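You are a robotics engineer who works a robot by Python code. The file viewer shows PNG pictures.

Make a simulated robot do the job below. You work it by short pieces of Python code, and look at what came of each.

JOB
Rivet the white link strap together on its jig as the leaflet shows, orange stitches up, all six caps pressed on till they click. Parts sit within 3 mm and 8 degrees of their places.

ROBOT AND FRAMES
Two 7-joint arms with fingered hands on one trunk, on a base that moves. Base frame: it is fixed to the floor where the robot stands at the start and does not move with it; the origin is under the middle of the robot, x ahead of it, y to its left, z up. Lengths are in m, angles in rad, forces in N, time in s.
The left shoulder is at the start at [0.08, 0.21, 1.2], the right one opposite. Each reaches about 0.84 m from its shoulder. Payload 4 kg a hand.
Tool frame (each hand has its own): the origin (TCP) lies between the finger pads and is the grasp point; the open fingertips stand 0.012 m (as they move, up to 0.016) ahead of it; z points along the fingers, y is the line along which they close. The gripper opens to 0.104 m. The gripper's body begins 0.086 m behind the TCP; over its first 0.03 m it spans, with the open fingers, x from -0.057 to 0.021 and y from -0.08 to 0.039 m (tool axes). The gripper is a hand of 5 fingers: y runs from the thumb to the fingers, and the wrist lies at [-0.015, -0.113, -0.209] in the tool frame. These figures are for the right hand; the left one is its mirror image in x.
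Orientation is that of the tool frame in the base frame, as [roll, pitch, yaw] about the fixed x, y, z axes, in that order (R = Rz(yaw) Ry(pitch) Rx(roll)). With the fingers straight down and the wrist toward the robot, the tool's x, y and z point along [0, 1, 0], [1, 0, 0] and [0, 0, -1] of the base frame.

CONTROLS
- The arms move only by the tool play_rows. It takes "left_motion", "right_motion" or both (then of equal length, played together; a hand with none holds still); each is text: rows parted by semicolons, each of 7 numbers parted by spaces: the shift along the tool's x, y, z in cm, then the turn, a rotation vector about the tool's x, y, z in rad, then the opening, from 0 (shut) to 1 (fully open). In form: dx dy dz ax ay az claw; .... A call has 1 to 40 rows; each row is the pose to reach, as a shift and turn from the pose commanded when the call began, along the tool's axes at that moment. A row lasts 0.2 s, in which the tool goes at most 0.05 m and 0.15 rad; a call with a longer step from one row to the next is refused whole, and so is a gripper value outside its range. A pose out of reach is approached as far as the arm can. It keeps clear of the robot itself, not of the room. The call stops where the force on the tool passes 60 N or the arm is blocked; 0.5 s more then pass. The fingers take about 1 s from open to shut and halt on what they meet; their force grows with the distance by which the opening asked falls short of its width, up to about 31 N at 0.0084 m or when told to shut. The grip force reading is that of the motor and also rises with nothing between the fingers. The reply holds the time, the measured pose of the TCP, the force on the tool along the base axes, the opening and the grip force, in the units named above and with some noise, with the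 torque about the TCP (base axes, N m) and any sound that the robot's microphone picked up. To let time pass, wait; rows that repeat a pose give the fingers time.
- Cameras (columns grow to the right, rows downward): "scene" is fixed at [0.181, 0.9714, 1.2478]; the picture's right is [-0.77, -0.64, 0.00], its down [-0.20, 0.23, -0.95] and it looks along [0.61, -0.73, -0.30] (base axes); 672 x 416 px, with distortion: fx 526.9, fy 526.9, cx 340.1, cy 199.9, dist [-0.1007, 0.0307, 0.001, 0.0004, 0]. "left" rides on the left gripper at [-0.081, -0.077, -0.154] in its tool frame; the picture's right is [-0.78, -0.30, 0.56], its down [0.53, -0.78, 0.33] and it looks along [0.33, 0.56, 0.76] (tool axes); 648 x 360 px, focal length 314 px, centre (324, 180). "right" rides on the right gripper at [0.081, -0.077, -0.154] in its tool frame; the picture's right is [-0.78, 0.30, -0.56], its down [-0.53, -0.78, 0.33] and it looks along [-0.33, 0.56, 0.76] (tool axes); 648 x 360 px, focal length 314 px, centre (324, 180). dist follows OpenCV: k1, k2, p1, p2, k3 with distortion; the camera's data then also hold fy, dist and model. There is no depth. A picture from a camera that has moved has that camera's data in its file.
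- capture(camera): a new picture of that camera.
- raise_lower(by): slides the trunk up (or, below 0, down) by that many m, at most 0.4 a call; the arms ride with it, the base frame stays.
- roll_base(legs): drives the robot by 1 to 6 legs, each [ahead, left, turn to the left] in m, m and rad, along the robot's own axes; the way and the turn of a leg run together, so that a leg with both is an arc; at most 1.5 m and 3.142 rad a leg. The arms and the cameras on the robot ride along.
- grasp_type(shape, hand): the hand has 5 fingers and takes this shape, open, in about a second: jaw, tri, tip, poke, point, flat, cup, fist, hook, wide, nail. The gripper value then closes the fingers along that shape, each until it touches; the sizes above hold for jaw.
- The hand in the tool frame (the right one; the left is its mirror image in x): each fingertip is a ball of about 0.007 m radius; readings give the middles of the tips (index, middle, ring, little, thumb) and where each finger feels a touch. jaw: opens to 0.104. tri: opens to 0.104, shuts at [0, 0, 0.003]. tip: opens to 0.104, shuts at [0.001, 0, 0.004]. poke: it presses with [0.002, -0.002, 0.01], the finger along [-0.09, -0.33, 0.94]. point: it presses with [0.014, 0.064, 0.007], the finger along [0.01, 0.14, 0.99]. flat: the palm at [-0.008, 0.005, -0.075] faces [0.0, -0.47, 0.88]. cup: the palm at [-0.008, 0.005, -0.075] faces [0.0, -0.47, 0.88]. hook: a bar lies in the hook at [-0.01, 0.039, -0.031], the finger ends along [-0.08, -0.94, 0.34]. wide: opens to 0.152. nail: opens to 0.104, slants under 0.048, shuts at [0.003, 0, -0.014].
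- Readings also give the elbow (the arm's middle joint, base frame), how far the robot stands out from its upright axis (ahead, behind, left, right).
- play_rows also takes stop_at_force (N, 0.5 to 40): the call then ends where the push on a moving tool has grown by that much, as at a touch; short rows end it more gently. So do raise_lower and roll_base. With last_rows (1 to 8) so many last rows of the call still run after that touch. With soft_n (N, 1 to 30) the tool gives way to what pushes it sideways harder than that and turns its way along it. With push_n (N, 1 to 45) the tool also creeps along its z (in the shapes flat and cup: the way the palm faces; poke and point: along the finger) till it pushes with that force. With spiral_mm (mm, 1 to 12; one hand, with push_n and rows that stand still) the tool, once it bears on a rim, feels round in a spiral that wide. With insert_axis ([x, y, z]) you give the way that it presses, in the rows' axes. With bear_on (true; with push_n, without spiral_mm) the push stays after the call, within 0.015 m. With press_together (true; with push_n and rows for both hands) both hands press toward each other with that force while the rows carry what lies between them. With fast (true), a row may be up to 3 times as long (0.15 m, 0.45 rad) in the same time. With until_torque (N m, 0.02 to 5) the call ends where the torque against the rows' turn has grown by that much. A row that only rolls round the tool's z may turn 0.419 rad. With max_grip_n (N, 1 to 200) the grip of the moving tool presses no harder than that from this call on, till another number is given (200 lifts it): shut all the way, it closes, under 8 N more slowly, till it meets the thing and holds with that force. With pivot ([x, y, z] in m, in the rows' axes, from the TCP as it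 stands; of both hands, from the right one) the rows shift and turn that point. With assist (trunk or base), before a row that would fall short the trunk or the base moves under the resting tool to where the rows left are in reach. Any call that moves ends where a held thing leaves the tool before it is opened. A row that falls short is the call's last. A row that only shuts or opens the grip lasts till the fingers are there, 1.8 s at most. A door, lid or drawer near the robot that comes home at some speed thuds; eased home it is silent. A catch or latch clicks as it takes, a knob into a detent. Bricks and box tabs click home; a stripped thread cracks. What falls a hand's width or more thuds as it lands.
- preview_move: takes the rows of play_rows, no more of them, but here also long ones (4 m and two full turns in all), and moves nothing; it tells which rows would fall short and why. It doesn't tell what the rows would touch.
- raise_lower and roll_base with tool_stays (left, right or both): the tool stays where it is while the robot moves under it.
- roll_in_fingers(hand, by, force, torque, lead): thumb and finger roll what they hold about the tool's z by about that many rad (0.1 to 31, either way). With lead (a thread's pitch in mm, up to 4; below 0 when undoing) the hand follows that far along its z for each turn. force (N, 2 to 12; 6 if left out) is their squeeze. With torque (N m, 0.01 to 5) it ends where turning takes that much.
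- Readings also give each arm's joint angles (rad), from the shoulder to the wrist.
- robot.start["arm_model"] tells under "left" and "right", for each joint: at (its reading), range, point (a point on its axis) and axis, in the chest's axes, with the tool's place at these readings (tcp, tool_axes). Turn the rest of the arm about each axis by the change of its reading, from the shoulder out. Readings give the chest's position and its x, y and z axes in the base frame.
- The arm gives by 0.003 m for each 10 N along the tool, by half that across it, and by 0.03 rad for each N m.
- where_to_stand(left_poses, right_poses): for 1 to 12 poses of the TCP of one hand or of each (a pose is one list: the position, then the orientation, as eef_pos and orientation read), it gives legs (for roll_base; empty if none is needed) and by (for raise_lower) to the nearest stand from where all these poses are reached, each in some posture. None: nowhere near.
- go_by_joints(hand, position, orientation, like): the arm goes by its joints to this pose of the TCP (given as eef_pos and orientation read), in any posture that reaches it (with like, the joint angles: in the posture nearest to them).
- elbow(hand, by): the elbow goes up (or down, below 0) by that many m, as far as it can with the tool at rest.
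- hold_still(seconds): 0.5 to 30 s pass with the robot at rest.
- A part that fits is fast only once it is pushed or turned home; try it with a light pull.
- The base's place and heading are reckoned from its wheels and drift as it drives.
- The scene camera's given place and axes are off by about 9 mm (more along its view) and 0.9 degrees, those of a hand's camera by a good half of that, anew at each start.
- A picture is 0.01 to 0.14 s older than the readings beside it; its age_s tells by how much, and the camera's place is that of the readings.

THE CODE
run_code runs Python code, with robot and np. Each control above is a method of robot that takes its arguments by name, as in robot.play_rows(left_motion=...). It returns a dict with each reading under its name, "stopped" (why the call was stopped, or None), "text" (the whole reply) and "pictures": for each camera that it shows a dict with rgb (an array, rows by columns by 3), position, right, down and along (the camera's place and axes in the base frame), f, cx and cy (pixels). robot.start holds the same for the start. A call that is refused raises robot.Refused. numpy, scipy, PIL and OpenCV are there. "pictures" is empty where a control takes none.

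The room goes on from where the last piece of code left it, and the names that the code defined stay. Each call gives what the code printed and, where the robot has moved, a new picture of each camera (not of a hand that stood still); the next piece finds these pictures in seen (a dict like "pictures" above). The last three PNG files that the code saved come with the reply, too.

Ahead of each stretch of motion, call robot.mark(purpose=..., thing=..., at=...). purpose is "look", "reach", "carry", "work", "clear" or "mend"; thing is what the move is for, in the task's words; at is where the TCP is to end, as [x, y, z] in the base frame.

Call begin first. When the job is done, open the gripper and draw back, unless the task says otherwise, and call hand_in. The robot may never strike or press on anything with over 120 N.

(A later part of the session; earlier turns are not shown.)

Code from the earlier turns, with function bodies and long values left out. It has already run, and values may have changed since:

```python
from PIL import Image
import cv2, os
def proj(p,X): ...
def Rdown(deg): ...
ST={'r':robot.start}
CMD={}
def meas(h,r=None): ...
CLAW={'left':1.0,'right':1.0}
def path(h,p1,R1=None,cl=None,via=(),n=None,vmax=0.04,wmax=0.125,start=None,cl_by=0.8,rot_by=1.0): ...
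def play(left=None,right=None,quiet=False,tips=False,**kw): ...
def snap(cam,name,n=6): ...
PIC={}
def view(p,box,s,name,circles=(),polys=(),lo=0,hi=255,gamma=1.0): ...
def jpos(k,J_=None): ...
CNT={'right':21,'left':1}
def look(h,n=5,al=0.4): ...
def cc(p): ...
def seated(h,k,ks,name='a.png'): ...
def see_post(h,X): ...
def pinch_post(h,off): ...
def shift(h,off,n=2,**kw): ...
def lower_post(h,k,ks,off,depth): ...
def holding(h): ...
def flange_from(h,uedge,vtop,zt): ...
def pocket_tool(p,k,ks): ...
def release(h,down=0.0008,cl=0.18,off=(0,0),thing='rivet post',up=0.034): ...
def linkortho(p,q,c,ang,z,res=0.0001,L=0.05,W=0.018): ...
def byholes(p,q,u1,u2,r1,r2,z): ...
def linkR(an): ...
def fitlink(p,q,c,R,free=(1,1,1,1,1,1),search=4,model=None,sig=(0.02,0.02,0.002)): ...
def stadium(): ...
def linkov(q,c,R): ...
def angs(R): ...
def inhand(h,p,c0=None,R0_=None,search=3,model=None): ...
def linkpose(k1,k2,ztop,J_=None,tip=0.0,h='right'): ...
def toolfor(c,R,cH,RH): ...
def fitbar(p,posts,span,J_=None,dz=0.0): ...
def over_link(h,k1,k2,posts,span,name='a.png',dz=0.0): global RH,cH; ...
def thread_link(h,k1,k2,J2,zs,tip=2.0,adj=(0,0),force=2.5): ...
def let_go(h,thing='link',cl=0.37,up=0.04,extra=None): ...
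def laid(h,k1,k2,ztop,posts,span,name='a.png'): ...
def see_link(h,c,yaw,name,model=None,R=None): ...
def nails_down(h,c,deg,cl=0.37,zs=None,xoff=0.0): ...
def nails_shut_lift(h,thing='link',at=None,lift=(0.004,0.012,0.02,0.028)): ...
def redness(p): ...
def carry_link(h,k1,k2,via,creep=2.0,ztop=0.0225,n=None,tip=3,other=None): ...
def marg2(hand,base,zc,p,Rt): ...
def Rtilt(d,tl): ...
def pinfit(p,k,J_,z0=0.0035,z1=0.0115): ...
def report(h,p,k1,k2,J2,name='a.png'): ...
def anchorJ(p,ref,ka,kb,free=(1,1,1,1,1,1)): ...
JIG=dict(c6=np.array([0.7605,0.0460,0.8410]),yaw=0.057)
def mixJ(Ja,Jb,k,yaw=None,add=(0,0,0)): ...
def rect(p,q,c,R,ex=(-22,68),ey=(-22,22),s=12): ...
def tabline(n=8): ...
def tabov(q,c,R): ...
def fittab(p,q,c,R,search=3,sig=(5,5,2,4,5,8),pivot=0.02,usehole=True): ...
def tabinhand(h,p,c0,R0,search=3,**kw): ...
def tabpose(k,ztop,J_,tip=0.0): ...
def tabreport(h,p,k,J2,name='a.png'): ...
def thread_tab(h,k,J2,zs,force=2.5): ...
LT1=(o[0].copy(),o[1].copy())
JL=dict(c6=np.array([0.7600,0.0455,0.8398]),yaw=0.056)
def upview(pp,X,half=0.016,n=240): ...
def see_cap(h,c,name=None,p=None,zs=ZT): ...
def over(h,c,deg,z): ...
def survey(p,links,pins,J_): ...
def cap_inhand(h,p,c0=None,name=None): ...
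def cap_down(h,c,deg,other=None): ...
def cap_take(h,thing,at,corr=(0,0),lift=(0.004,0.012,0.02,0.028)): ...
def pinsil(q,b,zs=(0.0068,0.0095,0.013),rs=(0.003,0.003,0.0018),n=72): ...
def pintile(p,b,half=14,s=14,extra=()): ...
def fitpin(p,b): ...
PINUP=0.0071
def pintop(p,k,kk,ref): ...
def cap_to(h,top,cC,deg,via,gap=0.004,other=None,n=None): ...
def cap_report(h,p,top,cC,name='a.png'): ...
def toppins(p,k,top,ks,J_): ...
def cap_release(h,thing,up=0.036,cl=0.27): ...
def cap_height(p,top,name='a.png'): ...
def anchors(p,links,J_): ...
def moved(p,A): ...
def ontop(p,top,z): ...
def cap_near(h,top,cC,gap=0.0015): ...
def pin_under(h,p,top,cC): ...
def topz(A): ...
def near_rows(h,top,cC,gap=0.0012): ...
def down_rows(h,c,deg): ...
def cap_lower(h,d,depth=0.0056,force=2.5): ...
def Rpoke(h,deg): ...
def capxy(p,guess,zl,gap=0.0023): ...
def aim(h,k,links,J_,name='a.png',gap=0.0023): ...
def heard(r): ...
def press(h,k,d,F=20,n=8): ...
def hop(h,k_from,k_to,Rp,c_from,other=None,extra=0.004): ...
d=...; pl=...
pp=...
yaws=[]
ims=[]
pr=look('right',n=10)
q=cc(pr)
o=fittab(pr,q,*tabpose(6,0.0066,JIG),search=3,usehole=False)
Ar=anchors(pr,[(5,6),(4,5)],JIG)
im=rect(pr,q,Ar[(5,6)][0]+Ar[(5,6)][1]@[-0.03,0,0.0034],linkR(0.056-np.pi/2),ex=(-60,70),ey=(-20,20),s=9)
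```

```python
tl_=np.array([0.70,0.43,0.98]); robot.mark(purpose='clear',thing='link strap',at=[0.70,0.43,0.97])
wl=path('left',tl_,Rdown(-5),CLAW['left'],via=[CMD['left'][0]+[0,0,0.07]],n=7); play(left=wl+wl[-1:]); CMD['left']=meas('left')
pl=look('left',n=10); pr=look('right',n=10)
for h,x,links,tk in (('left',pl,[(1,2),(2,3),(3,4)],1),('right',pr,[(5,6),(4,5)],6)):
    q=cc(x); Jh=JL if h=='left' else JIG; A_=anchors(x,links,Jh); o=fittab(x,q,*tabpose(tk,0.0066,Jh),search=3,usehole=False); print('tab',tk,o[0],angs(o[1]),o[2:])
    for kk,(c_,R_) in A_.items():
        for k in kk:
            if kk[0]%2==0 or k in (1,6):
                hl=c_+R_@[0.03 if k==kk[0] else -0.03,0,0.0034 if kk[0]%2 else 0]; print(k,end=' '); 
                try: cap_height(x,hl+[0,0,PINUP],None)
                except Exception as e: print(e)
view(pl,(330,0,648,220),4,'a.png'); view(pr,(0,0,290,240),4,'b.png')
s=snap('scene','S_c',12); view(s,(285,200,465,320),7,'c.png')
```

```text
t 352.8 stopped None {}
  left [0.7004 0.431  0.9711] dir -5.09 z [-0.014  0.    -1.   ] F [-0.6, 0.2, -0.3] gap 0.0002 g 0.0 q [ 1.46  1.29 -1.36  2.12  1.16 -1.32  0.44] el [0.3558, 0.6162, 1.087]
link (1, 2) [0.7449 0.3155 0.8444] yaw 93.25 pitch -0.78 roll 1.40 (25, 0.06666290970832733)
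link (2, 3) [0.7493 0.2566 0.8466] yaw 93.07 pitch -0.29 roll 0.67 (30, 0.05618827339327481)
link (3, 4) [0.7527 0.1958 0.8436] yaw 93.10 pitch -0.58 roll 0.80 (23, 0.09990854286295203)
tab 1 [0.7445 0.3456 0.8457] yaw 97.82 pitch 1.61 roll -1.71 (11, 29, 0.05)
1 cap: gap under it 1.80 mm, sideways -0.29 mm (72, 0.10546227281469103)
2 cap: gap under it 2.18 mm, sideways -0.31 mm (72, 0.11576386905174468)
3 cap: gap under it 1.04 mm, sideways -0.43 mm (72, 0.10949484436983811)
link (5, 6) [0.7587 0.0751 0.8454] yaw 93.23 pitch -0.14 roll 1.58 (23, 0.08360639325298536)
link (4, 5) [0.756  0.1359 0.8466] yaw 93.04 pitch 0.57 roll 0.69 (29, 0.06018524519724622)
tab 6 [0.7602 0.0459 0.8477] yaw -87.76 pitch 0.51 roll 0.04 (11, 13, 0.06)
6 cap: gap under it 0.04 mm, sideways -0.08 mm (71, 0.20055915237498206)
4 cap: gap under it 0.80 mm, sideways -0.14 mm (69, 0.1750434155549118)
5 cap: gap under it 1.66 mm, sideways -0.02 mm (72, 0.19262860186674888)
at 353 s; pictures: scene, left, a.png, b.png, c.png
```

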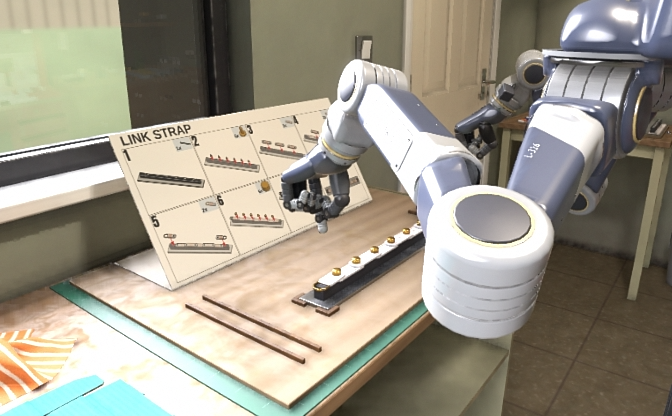

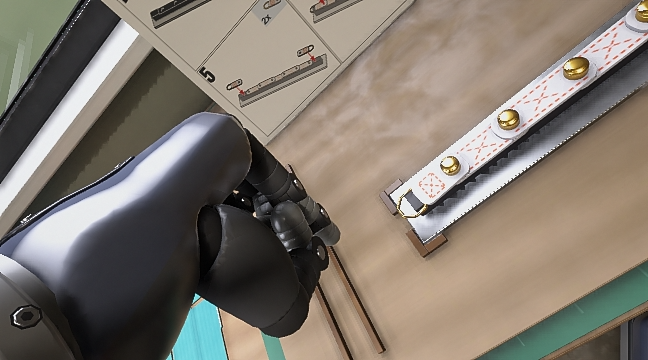

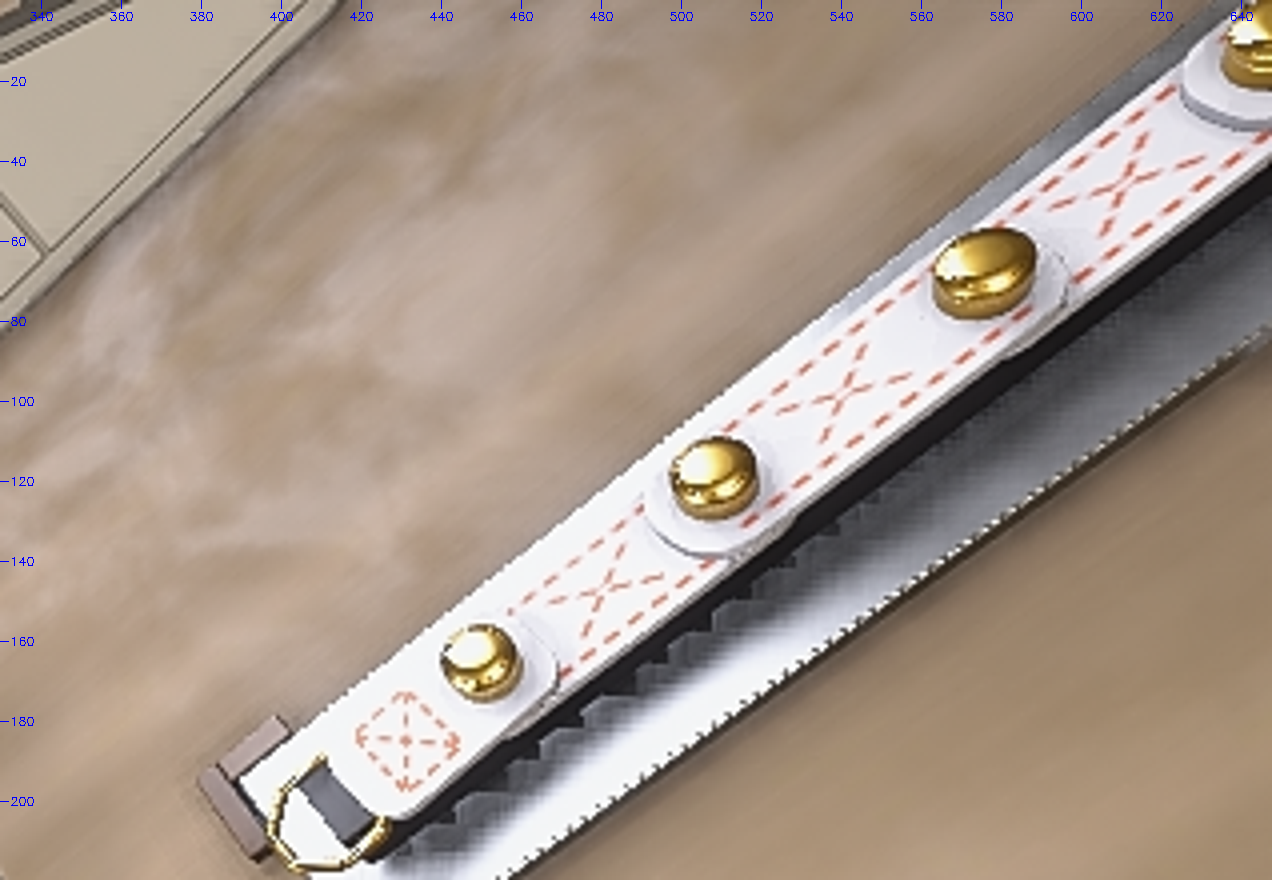

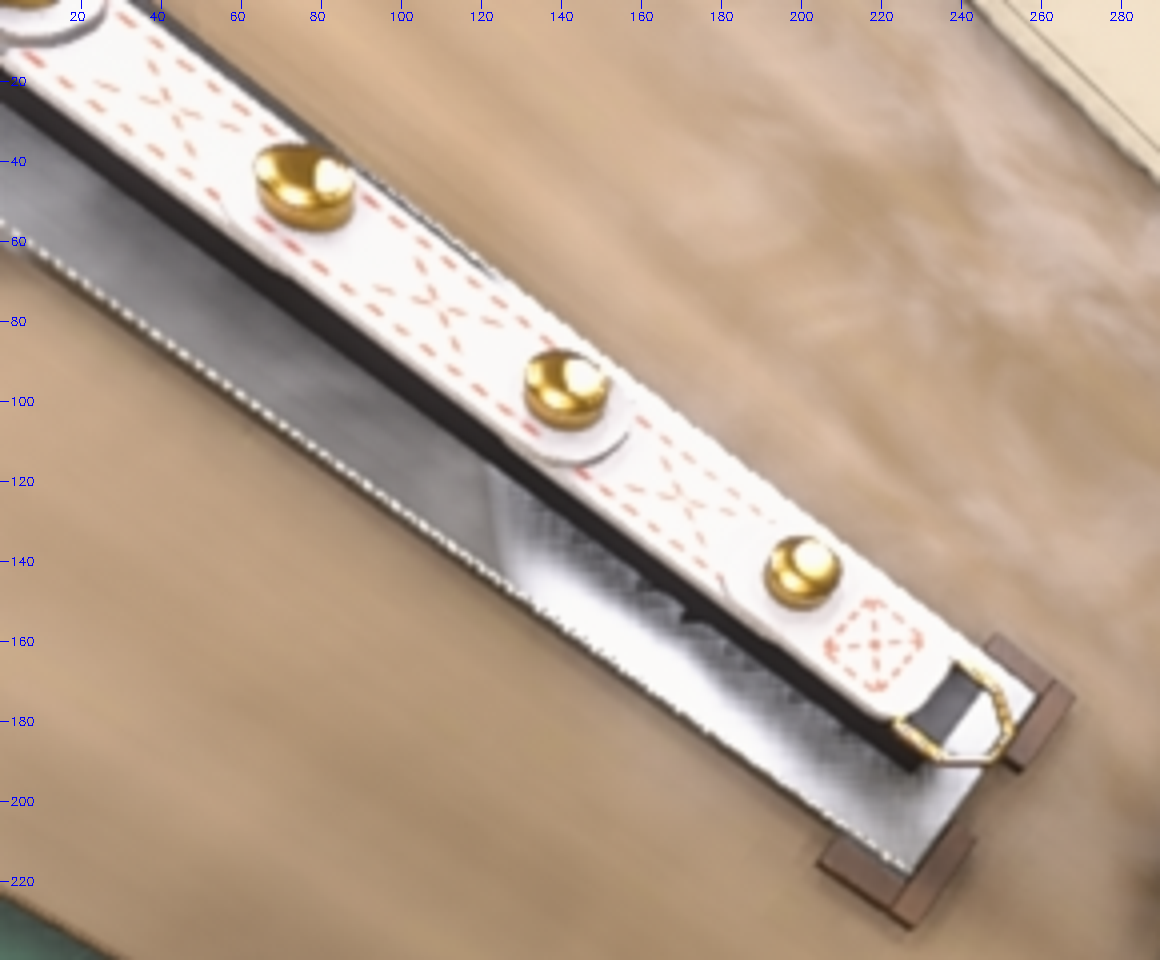

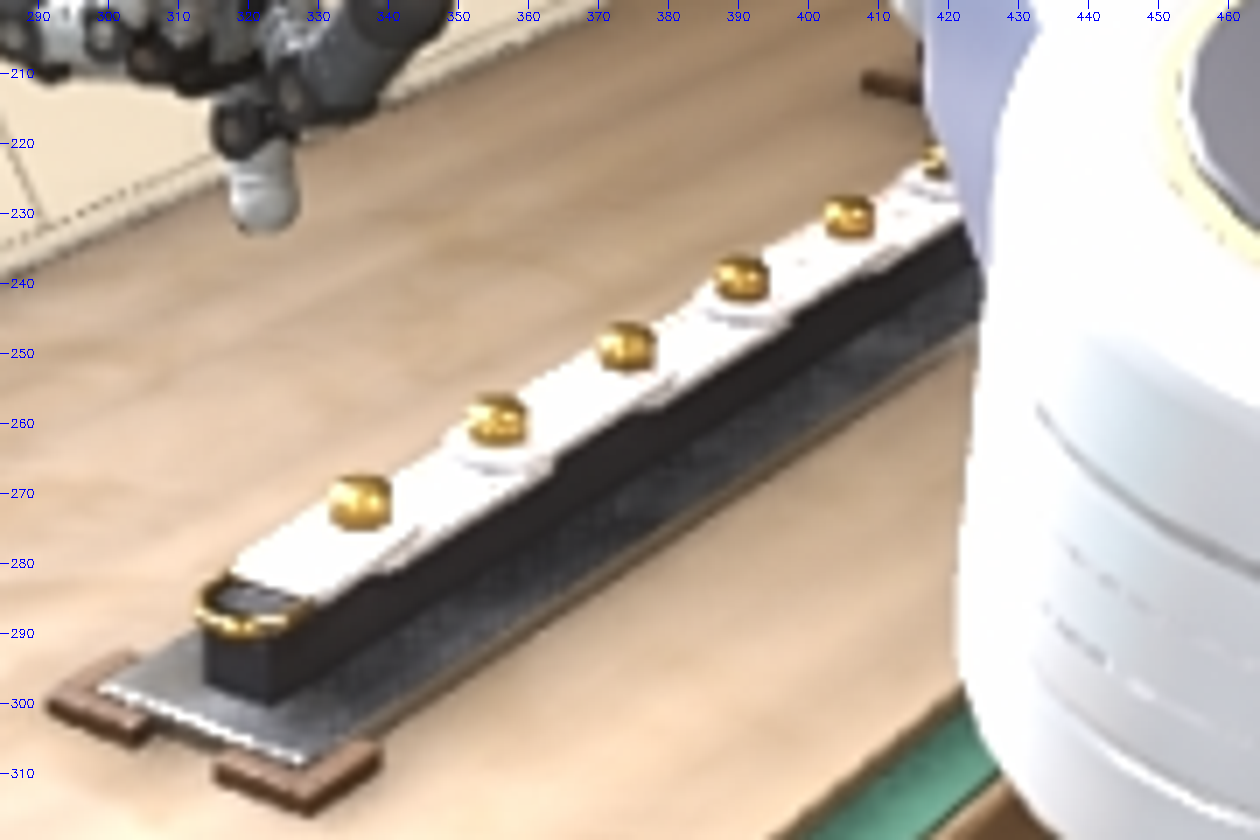

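```python
def tilted(h): return [PIC['%s%d'%(h[0].upper(),n)] for n in range(CNT[h]-12,CNT[h]+1) if PIC['%s%d'%(h[0].upper(),n)]['cmd'][1][2,2]>-0.96]
for h,Jh,sets in (('left',JL,{2:(2,3),3:(2,3),4:(4,5),5:(4,5)}),('right',JIG,{4:(4,5),5:(4,5)})):
    for x in tilted(h):
        q=cc(x); print(x['name'],'finger at y %.3f'%x['cmd'][0][1])
        for k,kk in sets.items():
            uv=proj(q,(jpos(kk[0],Jh)+jpos(kk[1],Jh))/2)[0]
            if not((h=='left' and 345<uv[0]<600) or (h=='right' and 60<uv[0]<300)): continue
            o=fitlink(x,q,*linkpose(*kk,0.0066,Jh),search=3); hl=o[0]+o[1]@[0.03 if k==kk[0] else -0.03,0,0]; print('   ',k,end=' '); cap_height(x,hl+[0,0,PINUP],None)
q=cc(s); U=[]
for k in range(1,6):
    im=np.asarray(s['rgb'],float); u0={1:(336,271),2:(355.5,259.5),3:(374,249),4:(390.5,239.5),5:(406,230.5)}[k]; ys,xs=np.mgrid[int(u0[1])-6:int(u0[1])+7,int(u0[0])-6:int(u0[0])+8]
    w=np.clip((1-im[ys,xs,2]/im[ys,xs,0]-0.3)*5,0,1); U.append([(w*xs).sum()/w.sum(),(w*ys).sum()/w.sum()])
U=np.array(U); co=np.polyfit(U[:,0],U[:,1],1); print('scene: caps off one line (mm)',((np.polyval(co,U[:,0])-U[:,1])*1.9).round(2))
```

```text
L74 finger at y 0.227
    4 cap: gap under it 0.92 mm, sideways 0.43 mm (72, 0.1748739201391678)
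    5 cap: gap under it 0.62 mm, sideways 0.71 mm (72, 0.2078368218270137)
L75 finger at y 0.288
    2 cap: gap under it 2.36 mm, sideways -1.07 mm (69, 0.1755952402139968)
    3 cap: gap under it 1.13 mm, sideways -0.02 mm (72, 0.19214588450526823)
    4 cap: gap under it 0.65 mm, sideways 0.43 mm (72, 0.19311678438699637)
    5 cap: gap under it 0.46 mm, sideways 0.76 mm (72, 0.210713117973507)
L76 finger at y 0.348
    2 cap: gap under it 1.17 mm, sideways -0.65 mm (71, 0.18362880923660896)
    3 cap: gap under it 0.70 mm, sideways -0.62 mm (72, 0.19724182777869156)
R96 finger at y 0.164
R97 finger at y 0.102
    4 cap: gap under it 0.73 mm, sideways -0.22 mm (72, 0.1967938557509949)
    5 cap: gap under it 1.73 mm, sideways 0.16 mm (60, 0.2165151562450382)
R98 finger at y 0.043
    4 cap: gap under it 0.75 mm, sideways -0.33 mm (72, 0.20789212190939)
    5 cap: gap under it 1.22 mm, sideways 0.17 mm (72, 0.22130210785557547)
scene: caps off one line (mm) [ 0.18  0.08 -0.72  0.42  0.05]
at 353 s; pictures: none, as the robot has not moved
```

```python
robot.mark(purpose='clear',thing='link strap',at=[0.70,0.43,0.97])
for h in ('left','right'):
    r=robot.grasp_type(shape='jaw',hand=h); ST['r']=r; CLAW[h]=1.0
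print(r['stopped'],r['left_finger_gap'],r['right_finger_gap'],r['left_eef_pos'],r['right_eef_pos'],heard(r))
```

```text
None 0.0945 0.0946 [0.701, 0.4292, 0.9711] [0.7033, -0.0568, 0.9698] []
at 355 s; pictures: scene, right, left
```

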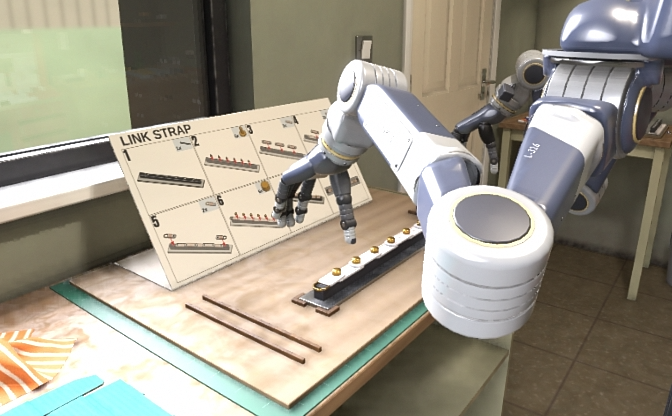

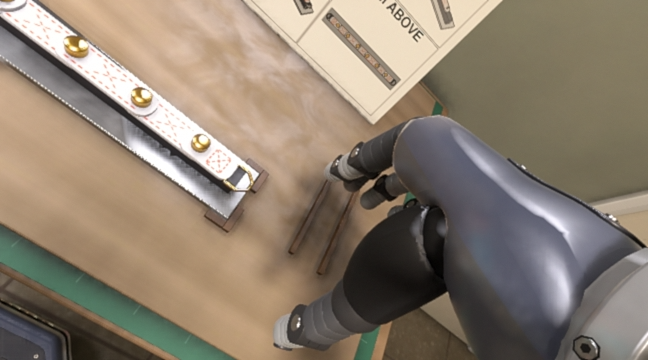

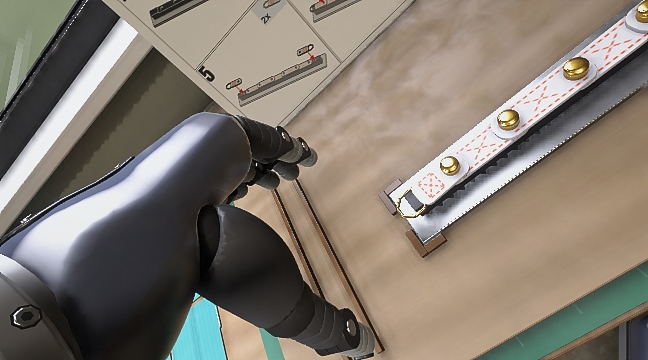

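Request:
hand_in()

```text
Handed in.
```

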